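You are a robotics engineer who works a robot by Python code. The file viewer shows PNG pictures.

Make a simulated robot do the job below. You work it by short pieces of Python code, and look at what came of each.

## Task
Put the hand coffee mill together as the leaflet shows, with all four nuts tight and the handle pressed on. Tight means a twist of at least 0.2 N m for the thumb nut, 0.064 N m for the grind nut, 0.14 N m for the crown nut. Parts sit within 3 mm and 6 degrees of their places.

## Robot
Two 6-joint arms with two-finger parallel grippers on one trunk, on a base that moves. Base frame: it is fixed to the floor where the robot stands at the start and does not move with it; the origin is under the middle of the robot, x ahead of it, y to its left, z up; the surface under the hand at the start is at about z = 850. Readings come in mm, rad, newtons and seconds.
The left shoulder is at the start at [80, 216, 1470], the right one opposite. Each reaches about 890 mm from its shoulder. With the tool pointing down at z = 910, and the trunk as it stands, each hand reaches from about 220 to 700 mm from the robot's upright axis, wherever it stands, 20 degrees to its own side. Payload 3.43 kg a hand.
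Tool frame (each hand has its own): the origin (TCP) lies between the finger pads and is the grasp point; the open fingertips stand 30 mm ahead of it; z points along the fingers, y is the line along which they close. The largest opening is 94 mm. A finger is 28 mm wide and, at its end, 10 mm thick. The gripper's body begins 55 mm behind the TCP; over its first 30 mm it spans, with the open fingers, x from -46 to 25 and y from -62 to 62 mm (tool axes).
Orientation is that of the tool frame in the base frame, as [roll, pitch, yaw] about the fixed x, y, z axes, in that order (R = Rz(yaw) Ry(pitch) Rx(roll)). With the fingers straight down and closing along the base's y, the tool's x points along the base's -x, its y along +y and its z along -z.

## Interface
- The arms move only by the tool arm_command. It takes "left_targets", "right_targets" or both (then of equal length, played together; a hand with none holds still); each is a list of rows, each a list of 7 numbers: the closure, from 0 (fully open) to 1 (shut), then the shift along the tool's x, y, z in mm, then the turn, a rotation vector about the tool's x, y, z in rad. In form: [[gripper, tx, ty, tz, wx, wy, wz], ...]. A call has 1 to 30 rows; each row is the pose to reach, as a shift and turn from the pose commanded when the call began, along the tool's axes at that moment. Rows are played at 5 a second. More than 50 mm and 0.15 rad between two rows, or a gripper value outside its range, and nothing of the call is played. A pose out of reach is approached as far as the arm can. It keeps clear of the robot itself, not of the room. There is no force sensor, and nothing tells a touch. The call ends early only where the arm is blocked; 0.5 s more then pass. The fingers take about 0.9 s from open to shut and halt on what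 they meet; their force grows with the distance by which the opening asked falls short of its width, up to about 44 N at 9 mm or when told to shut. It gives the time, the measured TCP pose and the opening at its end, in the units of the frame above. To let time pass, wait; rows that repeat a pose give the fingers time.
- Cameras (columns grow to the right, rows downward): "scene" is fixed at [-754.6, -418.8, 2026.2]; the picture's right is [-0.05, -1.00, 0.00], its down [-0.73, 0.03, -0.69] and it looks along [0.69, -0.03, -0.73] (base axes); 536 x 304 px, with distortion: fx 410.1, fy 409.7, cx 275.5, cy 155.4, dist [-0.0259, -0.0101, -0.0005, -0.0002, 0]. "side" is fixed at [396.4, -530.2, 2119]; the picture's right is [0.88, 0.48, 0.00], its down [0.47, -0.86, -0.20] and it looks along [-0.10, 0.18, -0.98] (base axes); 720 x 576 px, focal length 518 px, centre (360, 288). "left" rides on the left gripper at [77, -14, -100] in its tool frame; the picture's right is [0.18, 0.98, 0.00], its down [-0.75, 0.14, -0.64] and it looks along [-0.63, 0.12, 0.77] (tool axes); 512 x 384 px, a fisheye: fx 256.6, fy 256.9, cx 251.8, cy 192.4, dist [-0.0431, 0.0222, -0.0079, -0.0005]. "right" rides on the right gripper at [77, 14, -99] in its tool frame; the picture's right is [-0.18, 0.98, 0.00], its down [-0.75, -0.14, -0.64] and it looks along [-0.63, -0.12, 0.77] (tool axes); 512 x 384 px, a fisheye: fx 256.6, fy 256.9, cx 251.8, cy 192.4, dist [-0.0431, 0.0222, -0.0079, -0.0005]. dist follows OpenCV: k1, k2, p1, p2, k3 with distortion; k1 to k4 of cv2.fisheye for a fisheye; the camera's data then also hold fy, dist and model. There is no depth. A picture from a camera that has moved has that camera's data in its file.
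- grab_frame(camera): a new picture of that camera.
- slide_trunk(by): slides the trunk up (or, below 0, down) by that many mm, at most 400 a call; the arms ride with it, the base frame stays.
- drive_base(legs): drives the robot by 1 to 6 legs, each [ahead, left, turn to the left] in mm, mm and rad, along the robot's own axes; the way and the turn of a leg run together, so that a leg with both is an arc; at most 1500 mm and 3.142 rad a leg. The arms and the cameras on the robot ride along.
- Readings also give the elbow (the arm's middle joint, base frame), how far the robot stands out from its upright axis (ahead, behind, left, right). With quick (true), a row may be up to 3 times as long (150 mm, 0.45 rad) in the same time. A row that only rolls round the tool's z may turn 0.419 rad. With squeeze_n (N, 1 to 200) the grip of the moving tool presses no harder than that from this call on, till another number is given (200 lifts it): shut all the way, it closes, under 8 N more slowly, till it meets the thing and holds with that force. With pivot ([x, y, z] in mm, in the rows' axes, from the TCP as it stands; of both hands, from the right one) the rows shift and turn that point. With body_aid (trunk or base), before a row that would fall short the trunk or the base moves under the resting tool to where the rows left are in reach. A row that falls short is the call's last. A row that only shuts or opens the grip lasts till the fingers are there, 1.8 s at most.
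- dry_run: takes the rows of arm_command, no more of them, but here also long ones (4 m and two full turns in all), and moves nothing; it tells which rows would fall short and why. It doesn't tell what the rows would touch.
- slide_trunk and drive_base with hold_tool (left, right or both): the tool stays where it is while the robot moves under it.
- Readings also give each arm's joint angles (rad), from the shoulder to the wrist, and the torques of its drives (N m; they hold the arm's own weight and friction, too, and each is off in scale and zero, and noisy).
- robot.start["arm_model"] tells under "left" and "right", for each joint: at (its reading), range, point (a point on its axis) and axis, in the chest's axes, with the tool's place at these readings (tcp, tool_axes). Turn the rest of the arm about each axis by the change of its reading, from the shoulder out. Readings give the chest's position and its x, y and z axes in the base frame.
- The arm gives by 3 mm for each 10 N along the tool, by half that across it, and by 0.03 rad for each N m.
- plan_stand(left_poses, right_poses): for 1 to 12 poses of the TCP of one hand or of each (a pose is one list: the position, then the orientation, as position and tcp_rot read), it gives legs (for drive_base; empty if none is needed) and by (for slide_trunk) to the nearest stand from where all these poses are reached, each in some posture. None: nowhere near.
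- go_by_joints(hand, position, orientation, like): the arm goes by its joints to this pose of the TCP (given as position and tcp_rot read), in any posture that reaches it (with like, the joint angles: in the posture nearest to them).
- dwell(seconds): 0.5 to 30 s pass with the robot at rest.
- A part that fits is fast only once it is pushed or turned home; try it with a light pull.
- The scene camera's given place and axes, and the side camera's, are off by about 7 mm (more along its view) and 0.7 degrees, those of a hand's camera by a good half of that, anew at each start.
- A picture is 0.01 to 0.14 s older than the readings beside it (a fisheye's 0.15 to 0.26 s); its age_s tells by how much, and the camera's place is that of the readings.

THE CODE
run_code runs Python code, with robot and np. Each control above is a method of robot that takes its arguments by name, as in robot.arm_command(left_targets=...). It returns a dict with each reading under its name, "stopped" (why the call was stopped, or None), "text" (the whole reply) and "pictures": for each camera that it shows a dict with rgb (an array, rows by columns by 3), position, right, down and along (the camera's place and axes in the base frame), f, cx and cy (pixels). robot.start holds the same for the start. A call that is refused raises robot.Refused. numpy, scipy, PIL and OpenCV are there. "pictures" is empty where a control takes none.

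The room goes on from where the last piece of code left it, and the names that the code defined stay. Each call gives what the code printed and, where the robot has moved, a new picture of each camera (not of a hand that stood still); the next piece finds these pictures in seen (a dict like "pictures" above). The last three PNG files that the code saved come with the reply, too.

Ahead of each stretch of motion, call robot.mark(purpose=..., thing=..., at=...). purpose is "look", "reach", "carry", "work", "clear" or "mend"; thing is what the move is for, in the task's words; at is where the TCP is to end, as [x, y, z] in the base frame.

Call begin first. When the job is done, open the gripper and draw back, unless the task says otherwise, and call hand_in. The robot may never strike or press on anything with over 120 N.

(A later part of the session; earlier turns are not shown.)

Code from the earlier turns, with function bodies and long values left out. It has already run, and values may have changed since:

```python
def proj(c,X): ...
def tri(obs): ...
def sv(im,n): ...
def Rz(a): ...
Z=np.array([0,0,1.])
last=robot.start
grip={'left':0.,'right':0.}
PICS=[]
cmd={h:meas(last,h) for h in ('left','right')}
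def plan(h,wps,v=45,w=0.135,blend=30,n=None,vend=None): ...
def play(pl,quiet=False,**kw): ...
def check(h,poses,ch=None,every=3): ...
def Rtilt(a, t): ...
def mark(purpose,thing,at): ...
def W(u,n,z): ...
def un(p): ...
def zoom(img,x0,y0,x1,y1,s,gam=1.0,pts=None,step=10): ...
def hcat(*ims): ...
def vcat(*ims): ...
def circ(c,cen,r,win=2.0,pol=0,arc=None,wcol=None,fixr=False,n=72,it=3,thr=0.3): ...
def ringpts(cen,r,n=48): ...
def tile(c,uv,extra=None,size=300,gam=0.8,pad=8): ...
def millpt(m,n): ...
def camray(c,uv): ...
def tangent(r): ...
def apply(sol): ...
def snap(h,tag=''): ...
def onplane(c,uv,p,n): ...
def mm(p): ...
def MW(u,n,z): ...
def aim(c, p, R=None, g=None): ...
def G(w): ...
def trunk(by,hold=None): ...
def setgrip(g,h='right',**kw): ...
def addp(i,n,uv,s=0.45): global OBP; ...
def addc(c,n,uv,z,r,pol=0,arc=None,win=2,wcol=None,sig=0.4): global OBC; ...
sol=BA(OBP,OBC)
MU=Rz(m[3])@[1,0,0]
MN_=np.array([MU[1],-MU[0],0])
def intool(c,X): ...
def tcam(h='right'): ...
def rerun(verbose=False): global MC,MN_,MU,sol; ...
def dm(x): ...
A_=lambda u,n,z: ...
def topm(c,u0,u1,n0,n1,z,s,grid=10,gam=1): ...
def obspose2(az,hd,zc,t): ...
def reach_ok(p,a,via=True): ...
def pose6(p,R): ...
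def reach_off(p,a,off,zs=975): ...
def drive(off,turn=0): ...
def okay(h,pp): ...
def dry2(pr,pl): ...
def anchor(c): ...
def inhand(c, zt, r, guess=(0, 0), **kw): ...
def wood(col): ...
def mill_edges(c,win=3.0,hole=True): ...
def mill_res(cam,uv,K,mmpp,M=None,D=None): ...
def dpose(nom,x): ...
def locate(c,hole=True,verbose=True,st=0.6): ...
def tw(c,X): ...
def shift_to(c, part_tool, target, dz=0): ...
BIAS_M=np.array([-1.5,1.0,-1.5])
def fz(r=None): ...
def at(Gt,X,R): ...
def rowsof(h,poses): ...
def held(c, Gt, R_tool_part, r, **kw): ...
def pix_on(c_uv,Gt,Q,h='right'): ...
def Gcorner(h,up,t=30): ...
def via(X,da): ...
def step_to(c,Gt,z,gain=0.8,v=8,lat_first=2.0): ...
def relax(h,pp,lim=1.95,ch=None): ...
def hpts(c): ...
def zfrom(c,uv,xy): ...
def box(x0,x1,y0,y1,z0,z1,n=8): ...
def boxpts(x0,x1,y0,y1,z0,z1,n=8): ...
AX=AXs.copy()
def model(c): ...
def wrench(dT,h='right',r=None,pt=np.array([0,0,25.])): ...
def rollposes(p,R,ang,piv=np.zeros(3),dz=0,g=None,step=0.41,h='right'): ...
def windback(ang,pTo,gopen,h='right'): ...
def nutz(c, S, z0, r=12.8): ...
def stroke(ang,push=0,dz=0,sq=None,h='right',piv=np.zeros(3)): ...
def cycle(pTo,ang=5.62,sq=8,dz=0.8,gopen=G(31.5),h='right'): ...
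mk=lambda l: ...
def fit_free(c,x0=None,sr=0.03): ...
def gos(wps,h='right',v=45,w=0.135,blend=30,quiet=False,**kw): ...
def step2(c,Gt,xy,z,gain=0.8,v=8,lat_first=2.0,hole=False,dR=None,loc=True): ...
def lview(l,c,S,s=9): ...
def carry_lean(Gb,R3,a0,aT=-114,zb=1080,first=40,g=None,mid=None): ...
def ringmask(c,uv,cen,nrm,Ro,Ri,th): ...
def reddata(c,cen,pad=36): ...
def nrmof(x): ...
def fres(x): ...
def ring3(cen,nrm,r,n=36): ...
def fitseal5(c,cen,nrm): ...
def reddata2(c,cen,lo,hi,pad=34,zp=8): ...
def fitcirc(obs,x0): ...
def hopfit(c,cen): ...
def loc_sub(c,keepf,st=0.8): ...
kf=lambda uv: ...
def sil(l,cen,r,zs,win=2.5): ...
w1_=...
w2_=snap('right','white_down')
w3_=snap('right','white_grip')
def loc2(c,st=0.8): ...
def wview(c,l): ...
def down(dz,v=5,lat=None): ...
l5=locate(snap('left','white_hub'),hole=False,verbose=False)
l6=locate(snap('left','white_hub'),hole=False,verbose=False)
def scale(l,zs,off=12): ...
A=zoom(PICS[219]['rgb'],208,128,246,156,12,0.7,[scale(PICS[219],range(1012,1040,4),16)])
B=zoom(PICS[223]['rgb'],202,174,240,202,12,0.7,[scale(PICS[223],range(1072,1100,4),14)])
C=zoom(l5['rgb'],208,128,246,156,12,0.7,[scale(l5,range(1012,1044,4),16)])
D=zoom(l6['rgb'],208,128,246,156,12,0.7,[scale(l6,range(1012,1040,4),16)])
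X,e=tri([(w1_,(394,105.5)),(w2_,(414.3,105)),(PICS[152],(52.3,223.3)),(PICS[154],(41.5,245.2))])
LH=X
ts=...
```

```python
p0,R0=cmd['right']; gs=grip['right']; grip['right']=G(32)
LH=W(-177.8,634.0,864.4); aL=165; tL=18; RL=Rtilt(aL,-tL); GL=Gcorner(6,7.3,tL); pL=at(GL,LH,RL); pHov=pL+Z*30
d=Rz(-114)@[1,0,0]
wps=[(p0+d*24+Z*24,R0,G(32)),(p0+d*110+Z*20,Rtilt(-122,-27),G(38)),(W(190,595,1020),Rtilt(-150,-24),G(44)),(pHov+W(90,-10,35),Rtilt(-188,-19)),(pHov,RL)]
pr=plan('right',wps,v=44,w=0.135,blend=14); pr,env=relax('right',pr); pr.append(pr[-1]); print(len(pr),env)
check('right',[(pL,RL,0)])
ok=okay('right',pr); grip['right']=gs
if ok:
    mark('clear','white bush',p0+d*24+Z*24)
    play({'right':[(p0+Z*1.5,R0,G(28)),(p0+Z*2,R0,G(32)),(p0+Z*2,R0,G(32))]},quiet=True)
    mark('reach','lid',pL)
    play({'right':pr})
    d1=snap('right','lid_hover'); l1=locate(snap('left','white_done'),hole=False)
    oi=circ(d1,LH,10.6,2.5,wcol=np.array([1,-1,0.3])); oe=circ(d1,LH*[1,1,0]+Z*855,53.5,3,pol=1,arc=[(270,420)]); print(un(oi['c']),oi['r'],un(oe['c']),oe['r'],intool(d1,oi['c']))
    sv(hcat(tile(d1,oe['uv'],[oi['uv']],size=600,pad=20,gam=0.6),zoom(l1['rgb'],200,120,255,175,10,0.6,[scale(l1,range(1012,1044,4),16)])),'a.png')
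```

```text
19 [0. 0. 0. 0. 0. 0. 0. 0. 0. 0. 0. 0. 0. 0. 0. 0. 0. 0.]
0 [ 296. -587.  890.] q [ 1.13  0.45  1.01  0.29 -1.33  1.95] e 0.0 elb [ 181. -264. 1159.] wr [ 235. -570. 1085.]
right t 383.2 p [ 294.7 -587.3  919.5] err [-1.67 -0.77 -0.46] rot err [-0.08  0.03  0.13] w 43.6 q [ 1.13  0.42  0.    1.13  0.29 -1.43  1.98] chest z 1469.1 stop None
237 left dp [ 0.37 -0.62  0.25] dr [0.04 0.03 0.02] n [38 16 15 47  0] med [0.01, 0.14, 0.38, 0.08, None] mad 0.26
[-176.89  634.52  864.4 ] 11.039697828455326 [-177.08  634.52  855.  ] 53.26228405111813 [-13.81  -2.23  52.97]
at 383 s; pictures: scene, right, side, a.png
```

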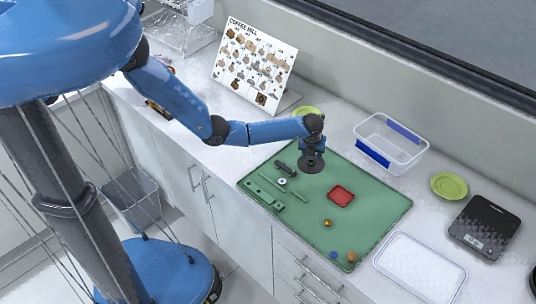

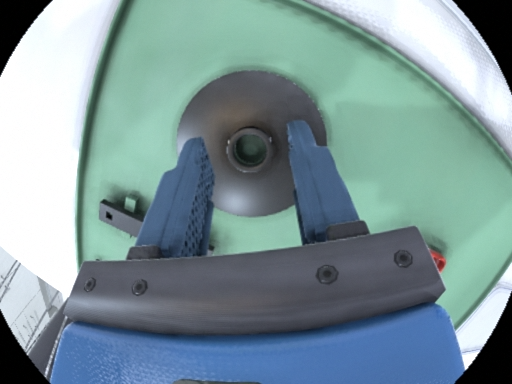

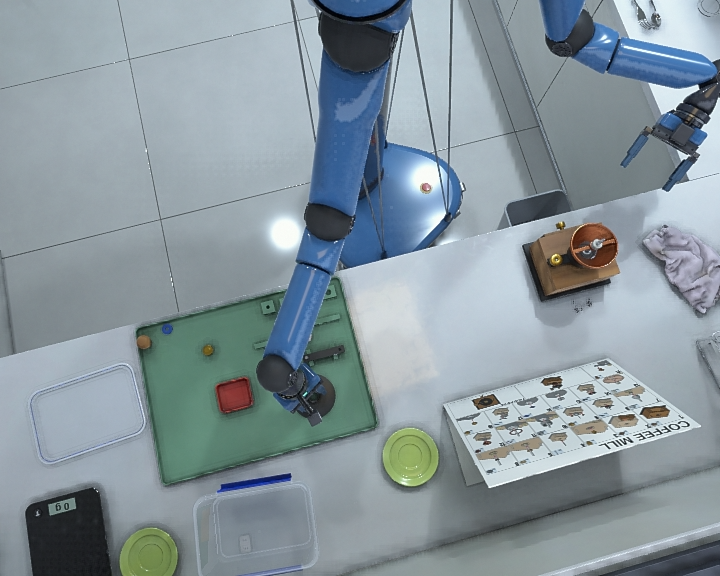

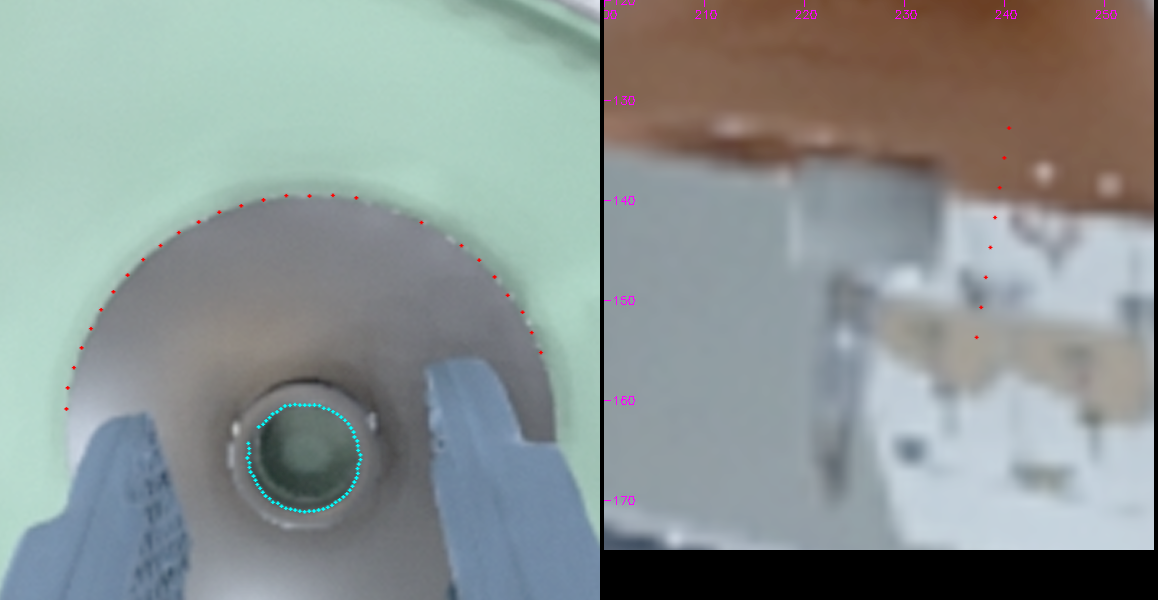

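```python
tgt=at(GL,W(-177.0,634.5,864.4),RL); a_=aim(d1,tgt,None,G(40)); T0=fz()
a0=a_[0]*1.0; a0[:2]=0.75*a0[:2]+0.25*cmd['right'][0][:2]
gos([(a0+Z*14,None,G(42)),(a0,None,G(40))],v=13,blend=5)
d2=snap('right','lid_down')
oi=circ(d2,LH,10.8,2.5,wcol=np.array([1,-1,0.3])); oe=circ(d2,LH*[1,1,0]+Z*855,53.5,3,pol=1,arc=[(260,430)]); print(un(oi['c']),oi['r'],un(oe['c']),oe['r'],intool(d2,oi['c']),GL,wrench(fz()-T0))
sv(tile(d2,oe['uv'],[oi['uv']],size=600,pad=20,gam=0.6),'a.png')
```

```text
right t 384.6 p [ 297.7 -585.7  890.7] err [ 0.03 -0.4  -0.17] rot err [0.   0.13 0.21] w 39.7 q [ 1.13  0.44  0.    1.02  0.29 -1.33  1.95] chest z 1469.2 stop None
[-177.62  633.69  864.4 ] 11.068787736850332 [-177.5   633.74  855.  ] 52.89083368396183 [-7.4  -0.23 24.57] [-6.04  0.   24.91] [-0.  -0.4  0.9]
at 385 s; pictures: scene, right, side, a.png
```

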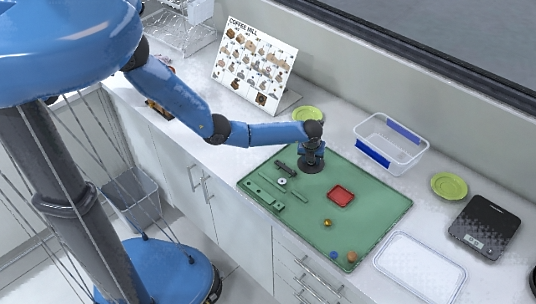

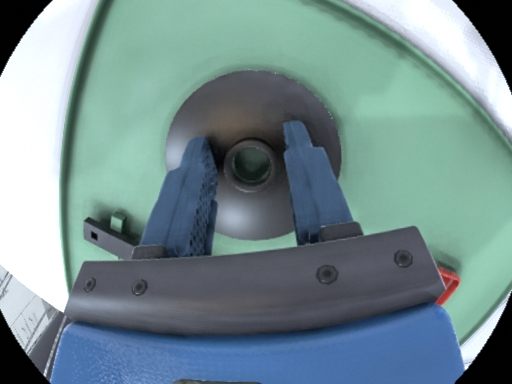

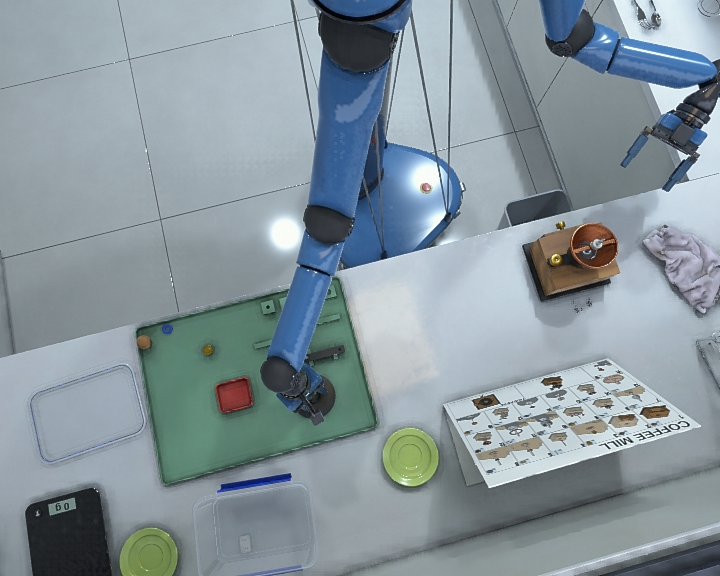

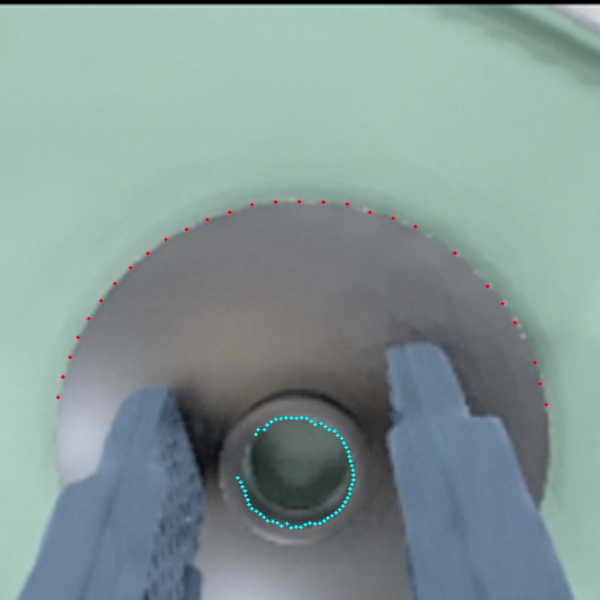

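```python
p_=cmd['right'][0]-Z*1.2
play({'right':[(p_,cmd['right'][1],G(38)),(p_,cmd['right'][1],1.0)]},squeeze_n=30)
d3=snap('right','lid_grip'); print(wrench(fz()-T0))
oe=circ(d3,LH*[1,1,0]+Z*855,53.5,3,pol=1,arc=[(255,435),(140,190)]); print(un(oe['c']),oe['r'],oe['rms'])
R3=d3['pose'][1]; QL=R3.T.copy()
k_=53.4/oe['r']; cen=d3['position']+(oe['c']-d3['position'])*k_; GLe=intool(d3,cen); GLb=GLe-QL@Z*1.7; GLt=GLe+QL@Z*9.4; print(GLe,GLt)
RM=Rz(-125-aL+360)@R3; pOver=at(GLb,AX+Z*1078,RM)-BIAS_M
p0=cmd['right'][0]
wps=[(p0+Z*45,Rtilt(168,-18)),(W(0,615,975),Rtilt(185,-20)),(W(180,595,1025),Rtilt(205,-22)),(MW(-190,78,1088),Rtilt(228,-21)),(pOver+MW(-90,36,3)-MW(0,0,0),RM),(pOver,RM)]
pp=plan('right',wps,v=42,w=0.135,blend=20); pp,env=relax('right',pp); print(len(pp),env)
for p,R,g in pp[-7:]: print(mm(p+R@GLb).round())
if last['right_width']>24 and okay('right',pp):
    mark('carry','lid',at(GLb,AX+Z*1018,RM))
    play({'right':pp+[pp[-1]]})
    c1=snap('right','lid_over'); l1=locate(snap('left','lid_over'),hole=False); print(mm(tw(c1,GLb)))
    sv(hcat(zoom(c1['rgb'],150,50,360,250,3,0.7,[proj(c1,ringpts(tw(c1,GLe),53.4,40)),proj(c1,ringpts(AX+Z*1063,2.5,10)),proj(c1,ringpts(AX+Z*1033,10,20))]),zoom(l1['rgb'],170,140,275,205,6,0.6,[proj(l1,ringpts(tw(c1,GLb),53.4,30)),proj(l1,ringpts(AX+Z*1063,2.5,8))])),'a.png')
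```

```text
right t 386.0 p [ 297.9 -585.6  890.7] err [ 0.23 -0.3   1.03] rot err [-0.1   0.16  0.17] w 28.7 q [ 1.13  0.44  0.    1.01  0.29 -1.33  1.95] chest z 1469.2 stop None
[-0.1 -0.5  3.3]
[-177.55  633.39  855.  ] 53.18672122061305 0.21556762073627062
[-10.97  -0.44  33.89] [-8.08 -0.42 24.94]
20 [0.  0.  0.  0.  0.  0.  0.  0.  0.  0.  0.  0.  0.6 1.8 3.  4.  5.  3.8 2.5 0. ]
[-198.   82. 1046.]
[-162.   69. 1059.]
[-125.   55. 1071.]
[ -88.   41. 1081.]
[ -50.   25. 1081.]
[ -15.   10. 1080.]
[   0.    2. 1080.]
right t 390.7 p [ 696.8    0.7 1117.9] err [-3.19  0.03  1.08] rot err [-0.15 -0.36  0.08] w 28.7 q [-0.32  0.55  0.    1.56  0.25 -1.9   2.34] chest z 1469.2 stop None
241 left dp [ 0.85 -0.34 -0.33] dr [0.05 0.07 0.03] n [37 12 12 47  0] med [-0.04, -0.2, 0.33, 0.11, None] mad 0.22
[  -1.86    1.32 1081.06]
at 391 s; pictures: scene, right, side, a.png
```

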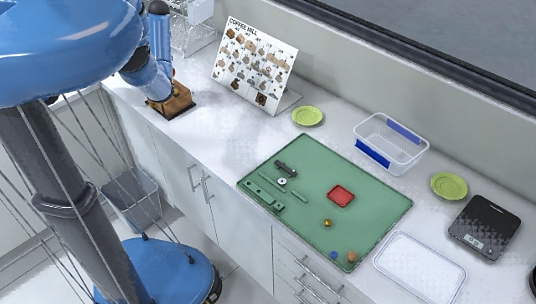

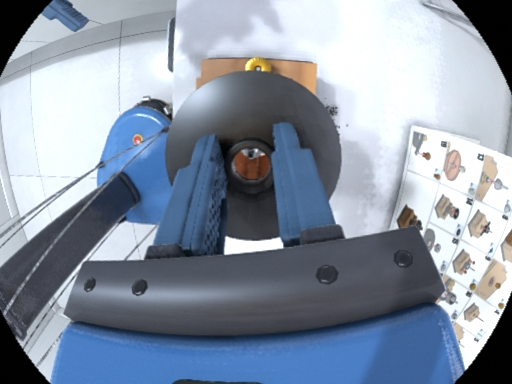

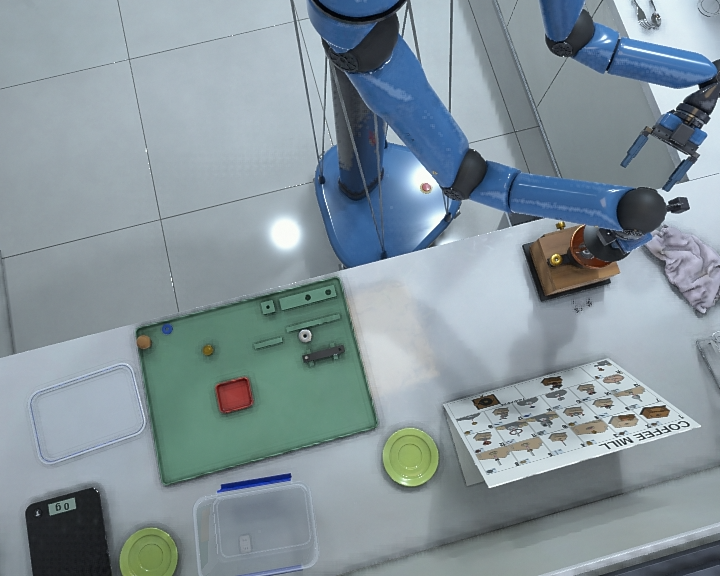

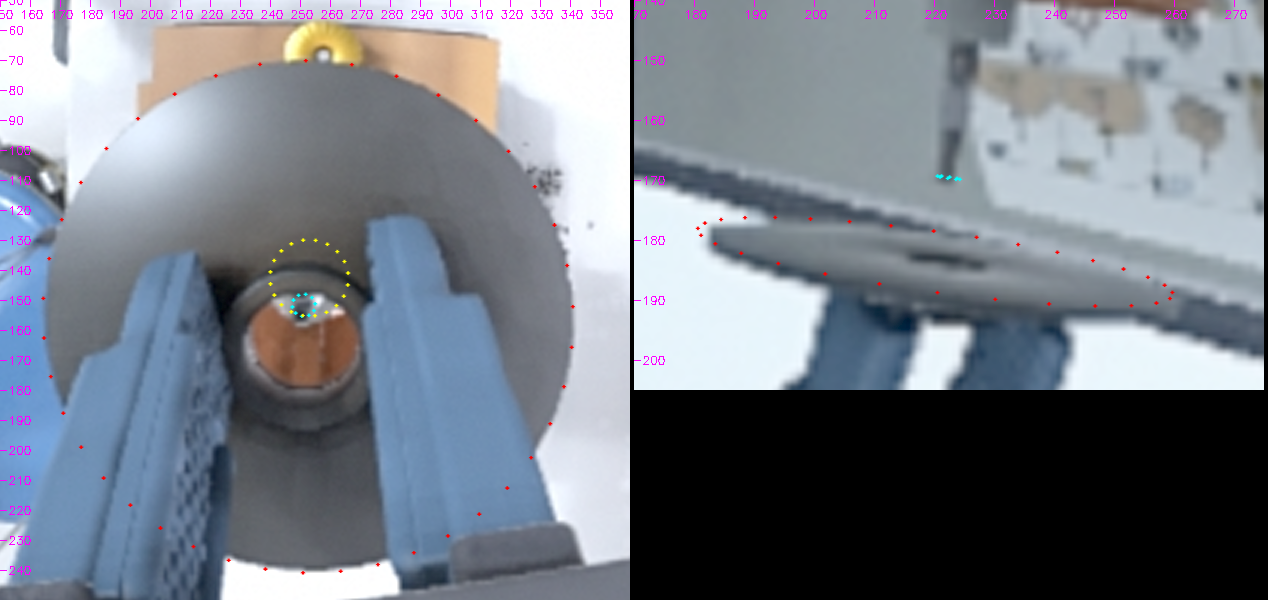

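```python
kfl=lambda uv:(np.linalg.norm(onplane(tcam(),uv,GLe,QL@Z)-GLe,axis=1)>56.5)&(uv[:,1]<232)
loc_sub(c1,kfl,1.5); print(mm(tw(c1,GLb))); T0=fz()
c2=step2(c1,GLb,AX,1038.5,gain=0.7,v=16,lat_first=8,loc=False); loc_sub(c2,kfl,1.5); print(mm(tw(c2,GLb)))
l2=locate(snap('left','lid_near'),hole=False,verbose=False)
def lidview(c,l): return hcat(zoom(c['rgb'],215,125,290,205,8,0.7,[proj(c,ringpts(tw(c,GLt),10.6,24)),proj(c,ringpts(AX+Z*1063,2.5,10)),proj(c,ringpts(AX+Z*1033,10,20))]),zoom(l['rgb'],178,120,275,175,7,0.6,[proj(l,ringpts(tw(c,GLb),53.4,30))]))
sv(lidview(c2,l2),'a.png')
```

```text
dp [ 0.49  0.23 -1.39] [41  0  8  6] mad 0.10
[  -1.34    1.48 1079.67]
off [0.7  0.04] z 1037.37 F [-0.3 -0.3  0.7] raw z 1037.4 cmd z 1038.3
dp [ 0.63 -0.63  0.3 ] [39  0 10  6] mad 0.10
[   0.76    1.17 1037.67]
at 392 s; pictures: scene, right, side, a.png
```

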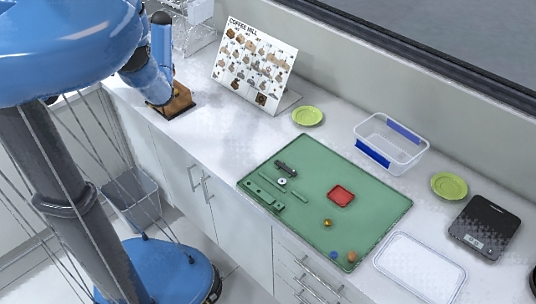

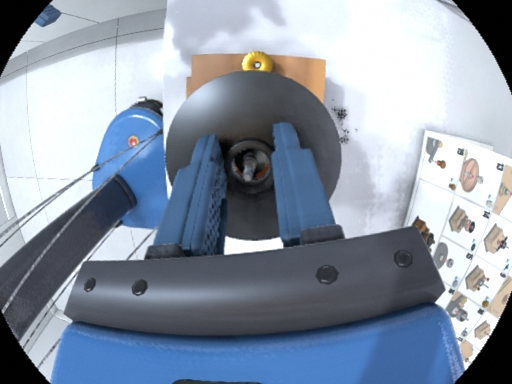

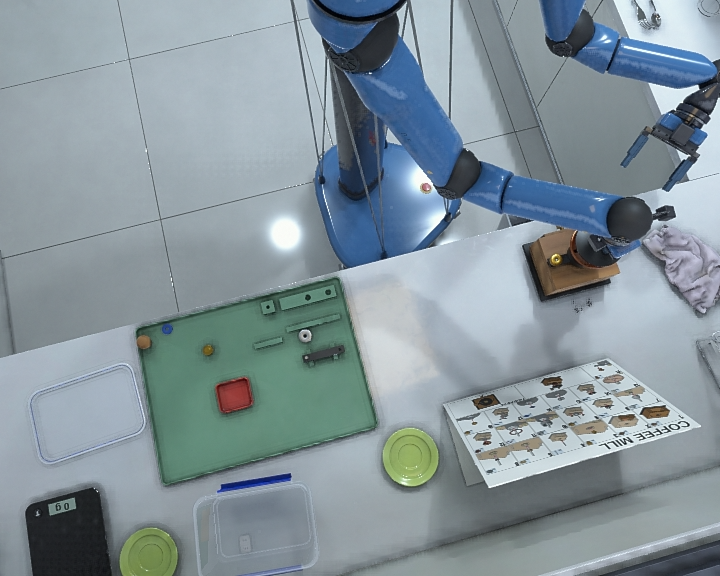

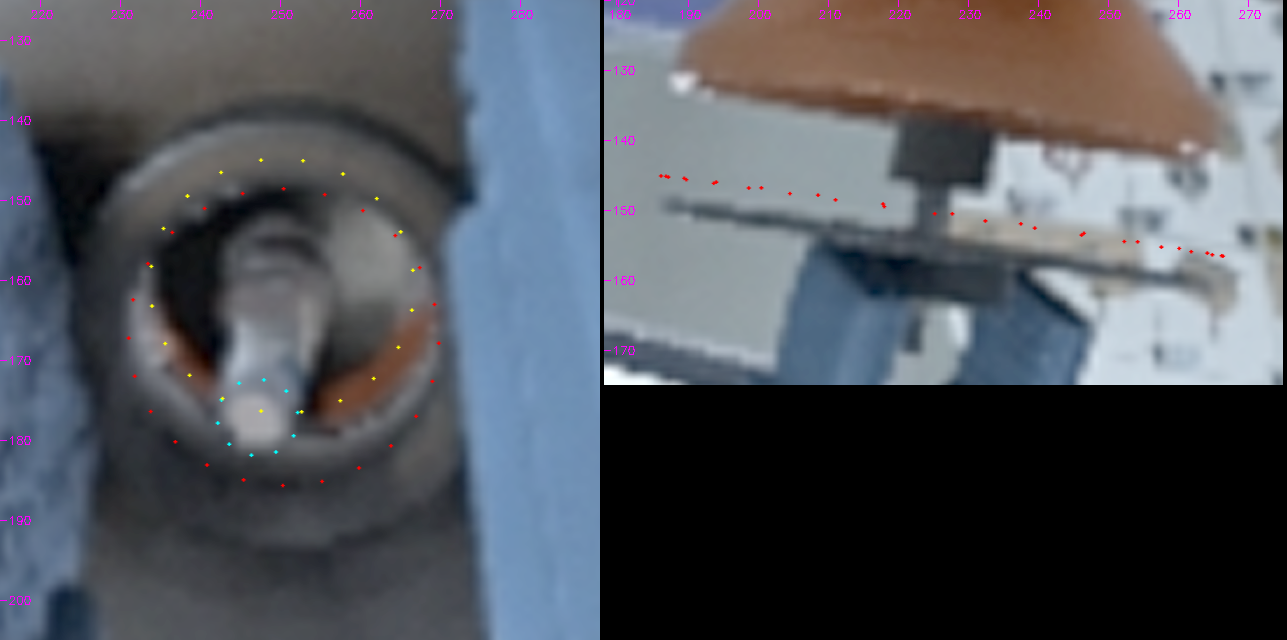

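```python
F=down(7,v=4,lat=-MU*0.3-MN_*0.6)
c3=loc_sub(snap('right','lid_near2'),kfl,1.5); print(mm(tw(c3,GLb)))
l3=locate(snap('left','lid_near2'),hole=False,verbose=False)
sv(lidview(c3,l3),'a.png')
```

```text
down 7 F [-0.   0.1  3.1] z 1069.1 cmd 1068.6
dp [ 0.2   0.42 -0.59] [39  0 11  6] mad 0.12
[   0.21    0.01 1030.91]
at 393 s; pictures: scene, right, side, a.png
```

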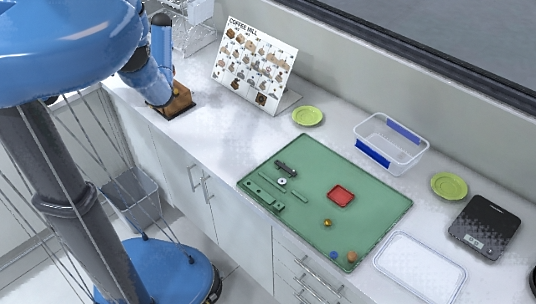

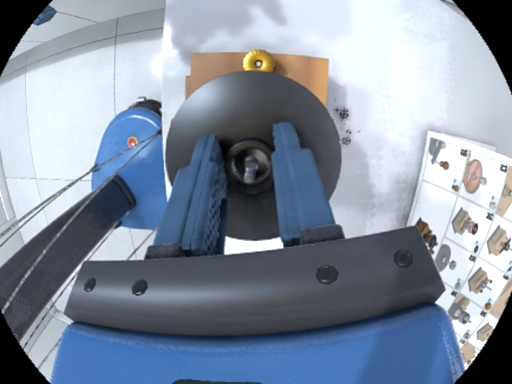

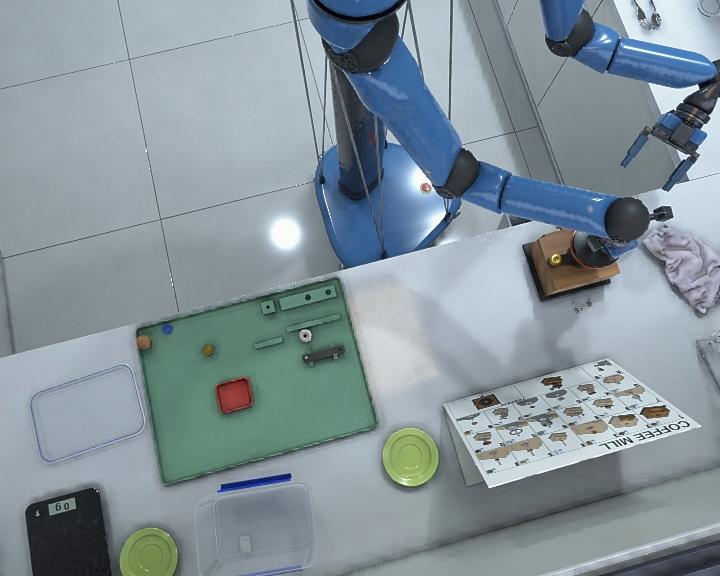

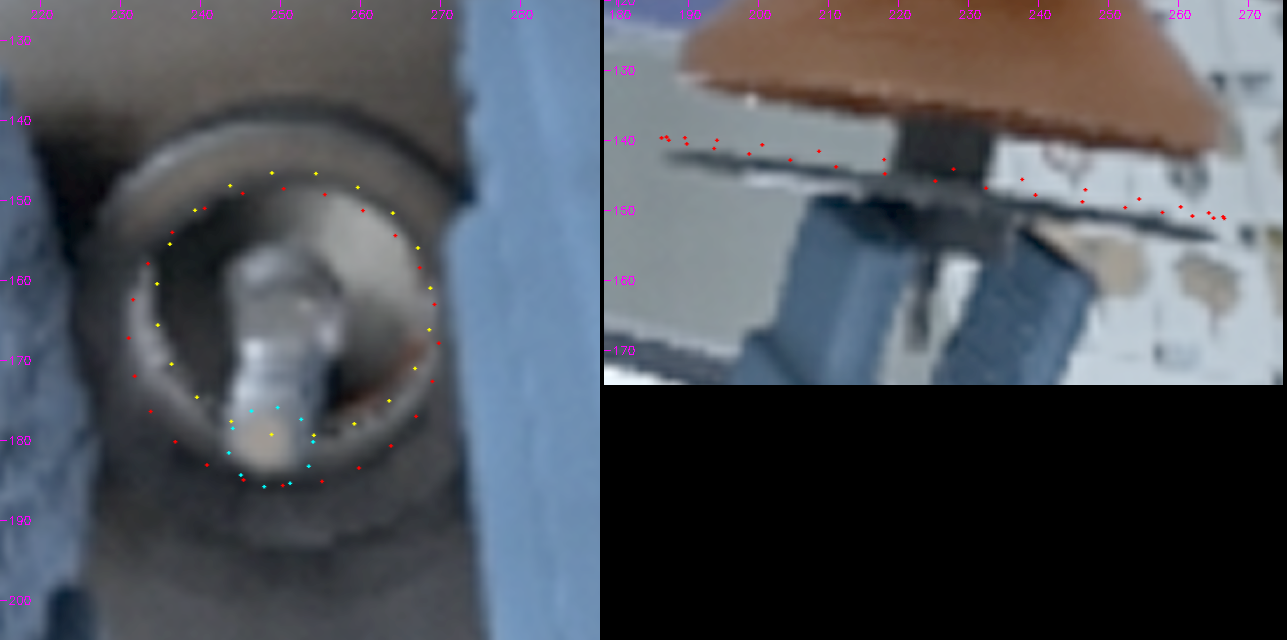

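```python
F=down(0.6,v=2,lat=(MU*0.47-MN_*0.88)*1.0)
c4=loc_sub(snap('right','lid_in'),kfl,1.5); print(mm(tw(c4,GLb)))
l4=locate(snap('left','lid_in'),hole=False,verbose=False)
sv(lidview(c4,l4),'a.png')
```

```text
down 0.6 F [-1.1  0.8  4.8] z 1069.0 cmd 1068.0
dp [ 0.13  0.36 -0.43] [39  0 11  7] mad 0.15
[   0.33   -0.22 1030.97]
at 394 s; pictures: scene, side, a.png
```

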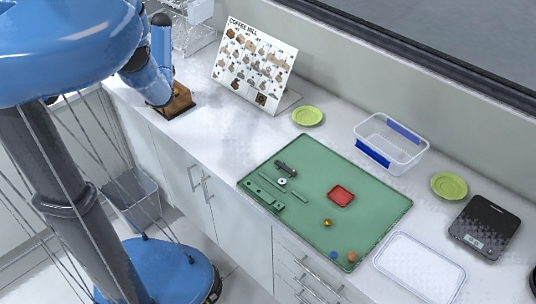

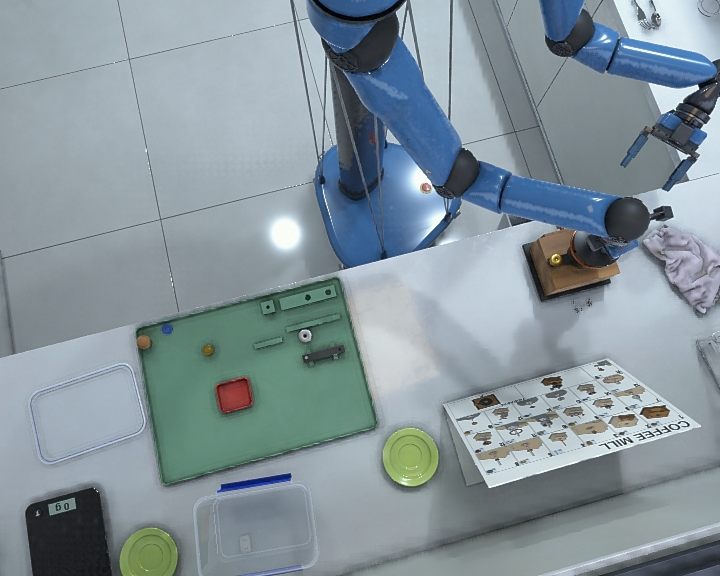

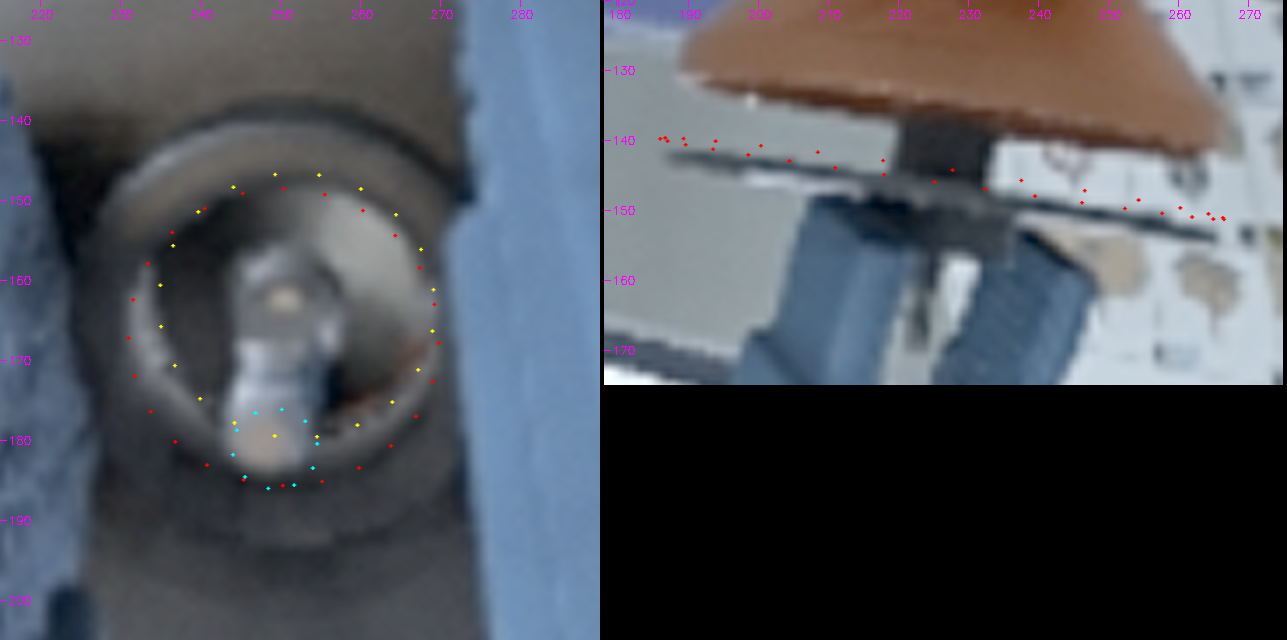

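```python
gos([(cmd['right'][0]+Z*2.8,)],v=3,blend=0,quiet=True); print(wrench(fz()-T0))
c5=loc_sub(snap('right','lid_in'),kfl,1.5); print(mm(tw(c5,GLb)))
l5=locate(snap('left','lid_in'),hole=False,verbose=False)
sv(hcat(zoom(c5['rgb'],225,138,277,192,12,0.5),zoom(l5['rgb'],178,120,275,175,7,0.6)),'a.png')
```

```text
[ 0.6  0.3 -1.4]
dp [ 0.28  0.28 -0.28] [38  0 11  8] mad 0.18
[   0.45   -0.04 1031.34]
at 395 s; pictures: scene, side, a.png
```

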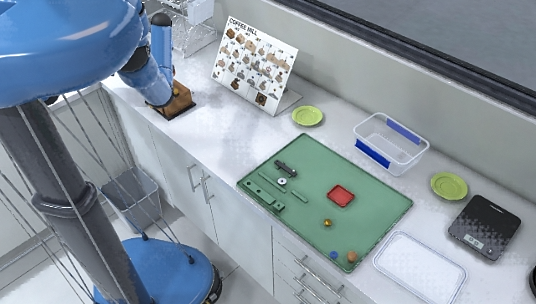

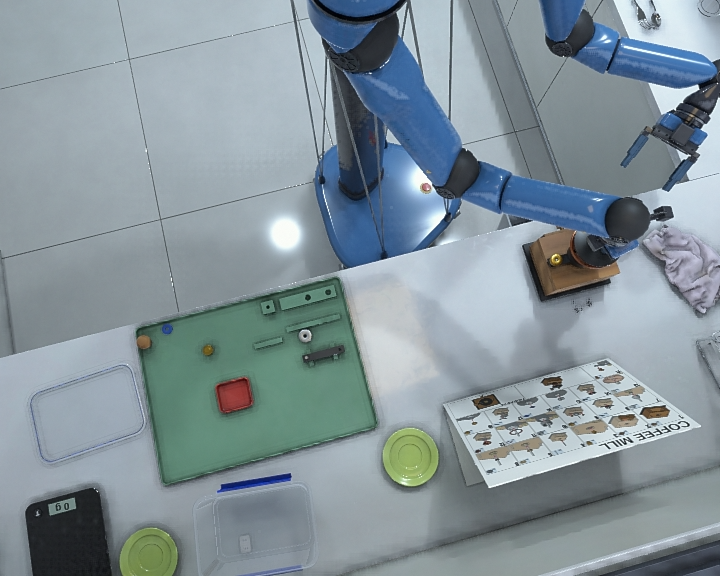

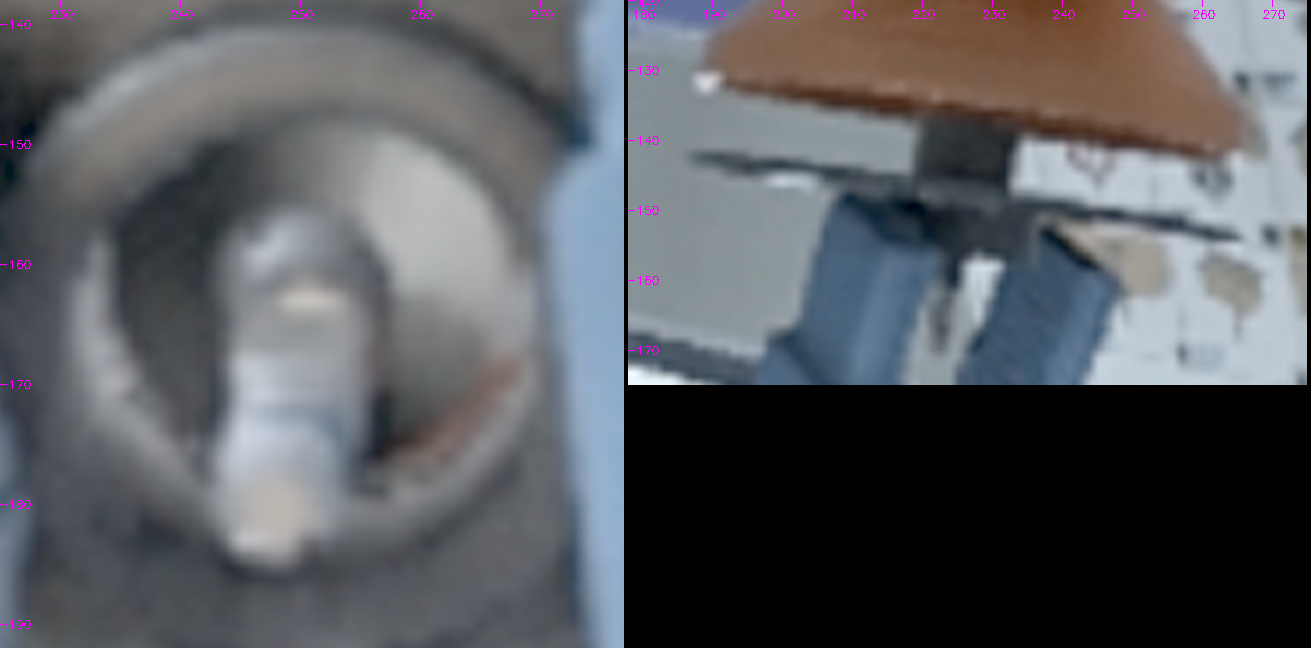

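```python
p=cmd['right'][0]+(MU*0.47-MN_*0.88)*0.85
gos([(p+Z*0.4,),(p-Z*3.4,)],v=1.6,blend=0,quiet=True); print(wrench(fz()-T0))
c6=loc_sub(snap('right','lid_in'),kfl,1.5); print(mm(tw(c6,GLb)))
l6=locate(snap('left','lid_in'),hole=False,verbose=False)
sv(hcat(zoom(c6['rgb'],225,138,277,192,12,0.5),zoom(l6['rgb'],178,120,275,175,7,0.6)),'a.png')
```

```text
[-0.5  0.5  7.7]
dp [ 1.16 -0.07 -0.88] [39  0 11  6] mad 0.15
[   1.7    -0.61 1030.99]
at 396 s; pictures: scene, side, a.png
```

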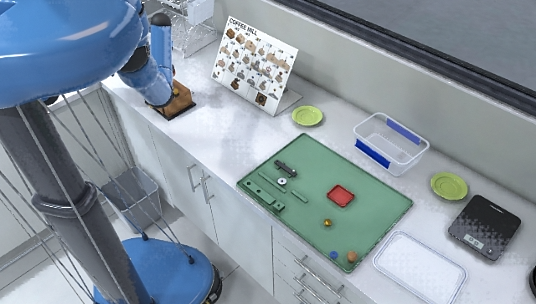

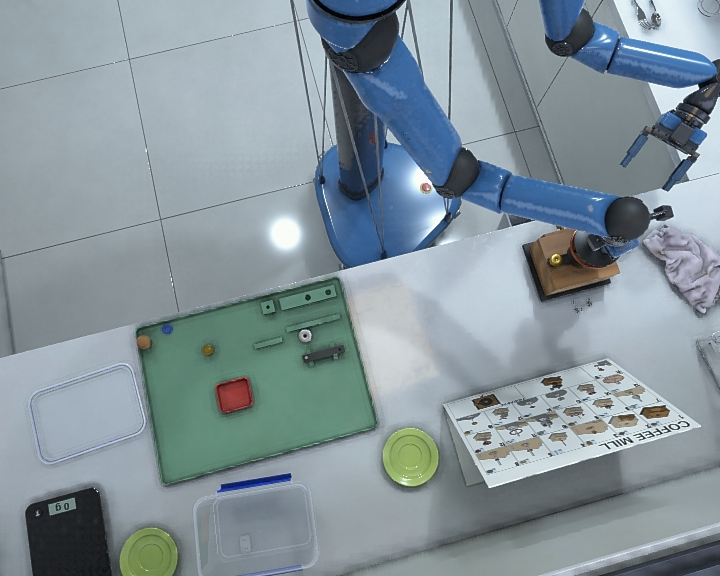

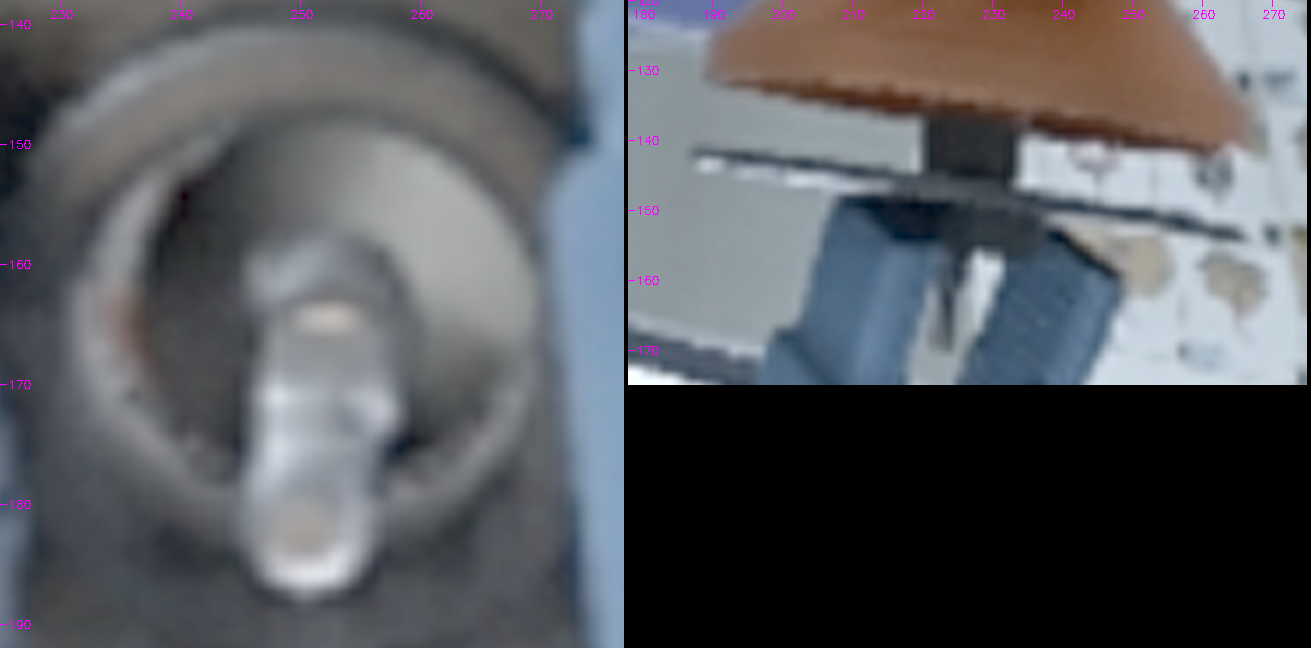

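```python
p0,R0=cmd['right']; dv=(-MU*0.55+MN_*0.83)
pp=[(p0+Z*1.3*min(1,k/2)+dv*1.8*k/5,R0,1.0) for k in range(1,6)]
play({'right':pp+[pp[-1]]},quiet=True); print(wrench(fz()-T0))
c7=loc_sub(snap('right','lid_in'),kfl,1.5); print(mm(tw(c7,GLb)))
l7=locate(snap('left','lid_in'),hole=False,verbose=False)
sv(hcat(zoom(c7['rgb'],225,138,277,192,12,0.5),zoom(l7['rgb'],178,120,275,175,7,0.6)),'a.png')
```

```text
[ 0.8 -0.2  4.8]
dp [ 1.68  0.09 -0.7 ] [39  0 12  6] mad 0.16
[   0.63   -0.68 1031.02]
at 397 s; pictures: scene, side, a.png
```

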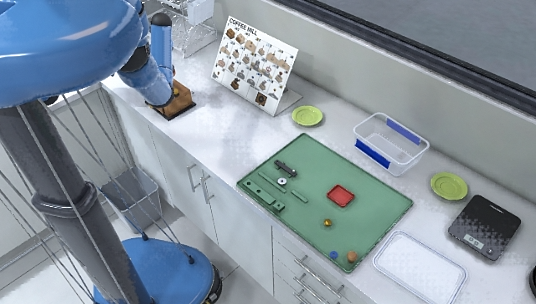

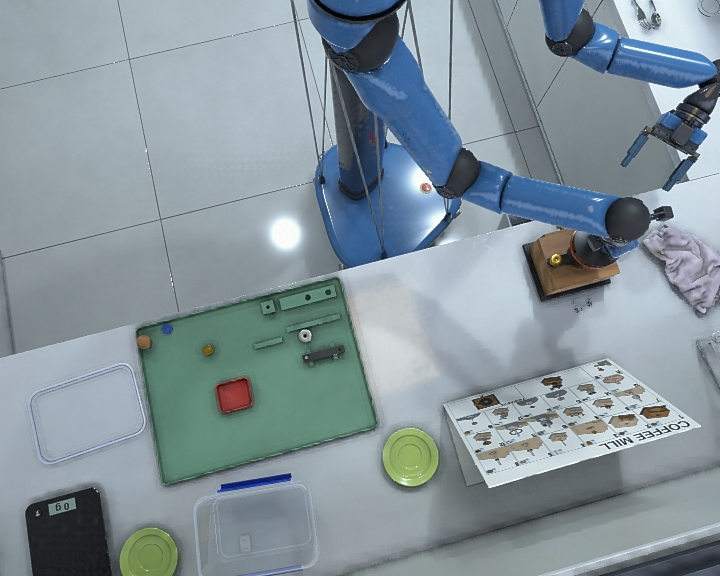

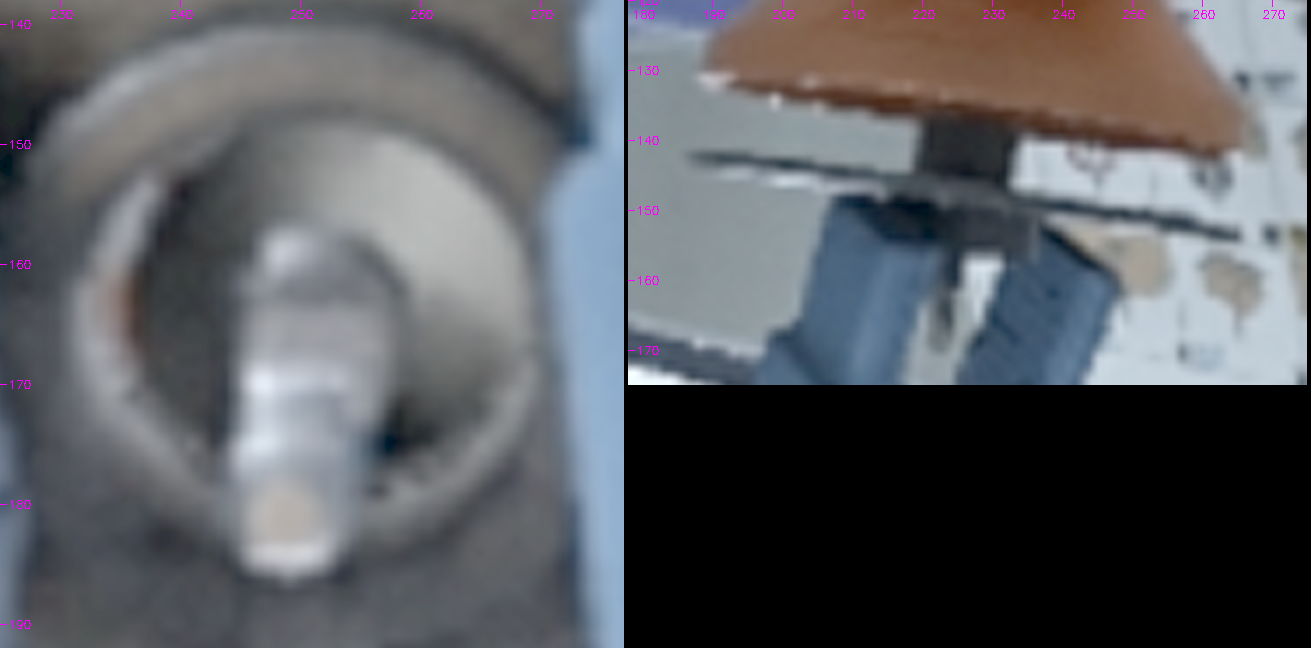

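```python
p0,R0=cmd['right']; dv=(MU*0.0+MN_*1.0)
pp=[(p0+Z*0.9*min(1,k/2)+dv*1.0*k/4,R0,1.0) for k in range(1,5)]
play({'right':pp+[pp[-1]]},quiet=True); print(wrench(fz()-T0))
c8=loc_sub(snap('right','lid_in'),kfl,1.5); print(mm(tw(c8,GLb)))
l8=locate(snap('left','lid_in'),hole=False,verbose=False)
sv(hcat(zoom(c8['rgb'],225,138,277,192,12,0.5),zoom(l8['rgb'],178,120,275,175,7,0.6)),'a.png')
```

```text
[-0.9 -1.2  3.4]
dp [-0.72  0.7  -0.56] [39  0 12  9] mad 0.11
[  -0.01    0.06 1031.16]
at 398 s; pictures: scene, side, a.png
```

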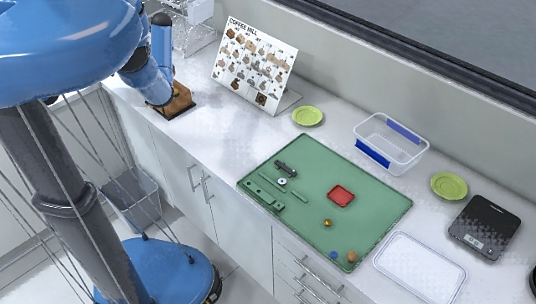

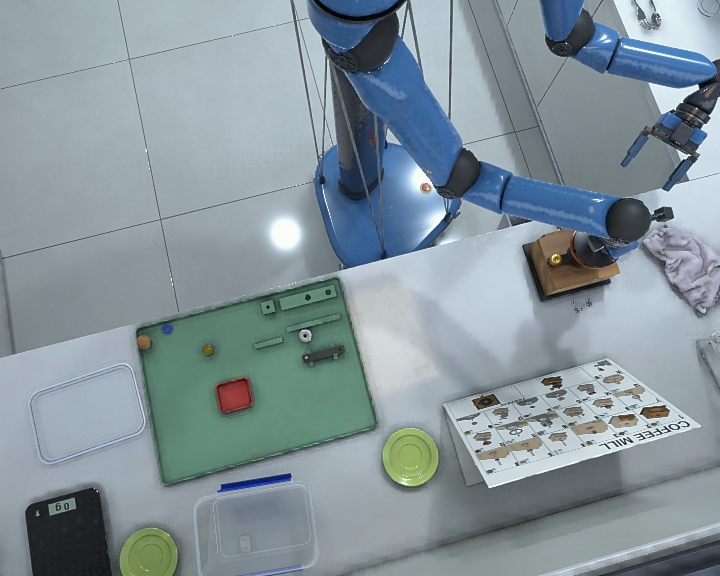

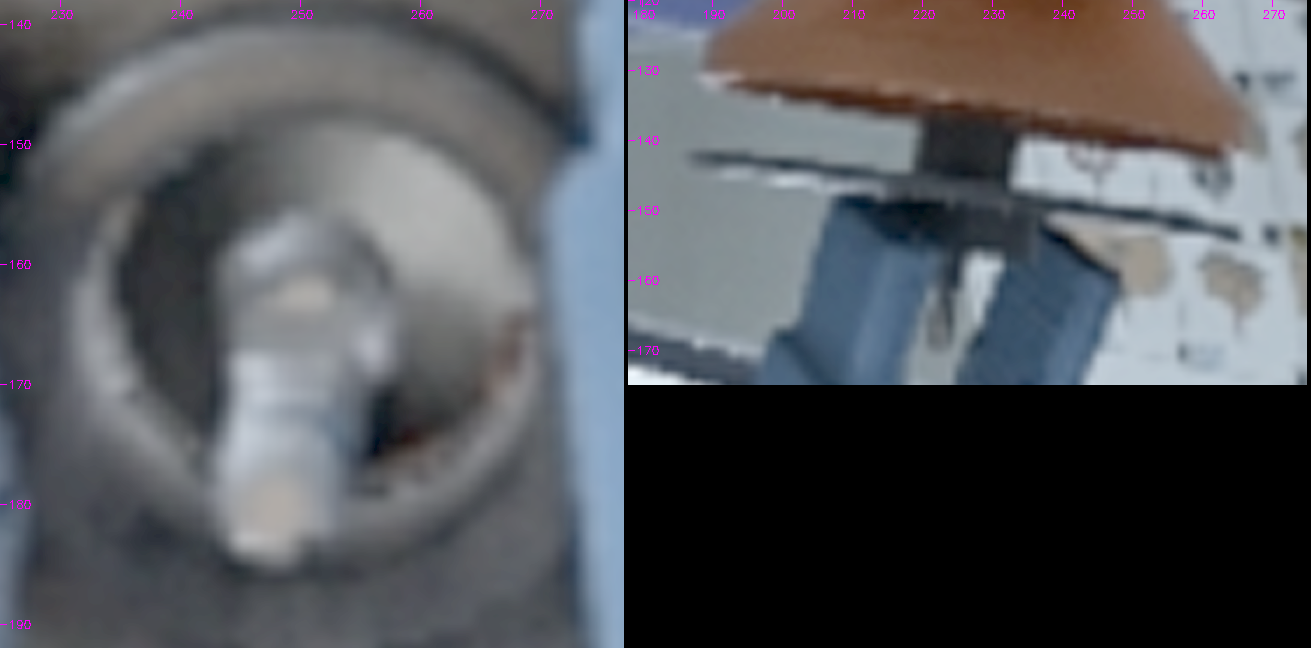

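```python
import inspect
c=snap('right','lid'); l=snap('left','lid')
c=loc_sub(c,kfl)
X=tw(c,GLb); print('lid bottom',mm(X).round(2),X.round(2),'off',(mm(X)-mm(np.r_[AX[:2],0]))[:2].round(2))
print('F',wrench(fz()-T0), cmd['right'][0], last['right_position'], last['right_opening'] if 'right_opening' in last else [k for k in last.keys()])
uv=proj(c,tw(c,GLt)); print(uv)
sv(c['rgb'],'a.png')
u0,v0=np.ravel(uv)[:2]
sv(zoom(c['rgb'],u0-45,v0-45,u0+45,v0+45,10,0.7),'b.png')
sv(zoom(l['rgb'],160,140,290,240,8,0.8),'c.png')
```

```text
dp [-0.7   0.66 -0.45] [39  0 12  9] mad 0.12
lid bottom [  -0.01    0.1  1031.26] [ 698.07    1.93 1031.26] off [-0.04 -0.14]
F [-0.9 -1.2  3.4] [ 699.97    1.47 1069.65] [699.0, 1.6, 1069.1] ['stopped', 'text', 'time', 'left_position', 'left_tcp_rot', 'left_width', 'left_joint angles', 'left_joint torques', 'left_elbow', 'right_position', 'right_tcp_rot', 'right_width', 'right_joint angles', 'right_joint torques', 'right_elbow', "right joints allow a turn about the tool's z of", 'trunk travel left (down, up)', 'robot x, y, heading', 'stands out', 'chest position', 'chest axes', 'pictures']
[250.34 167.47]
at 398 s; pictures: a.png, b.png, c.png
```

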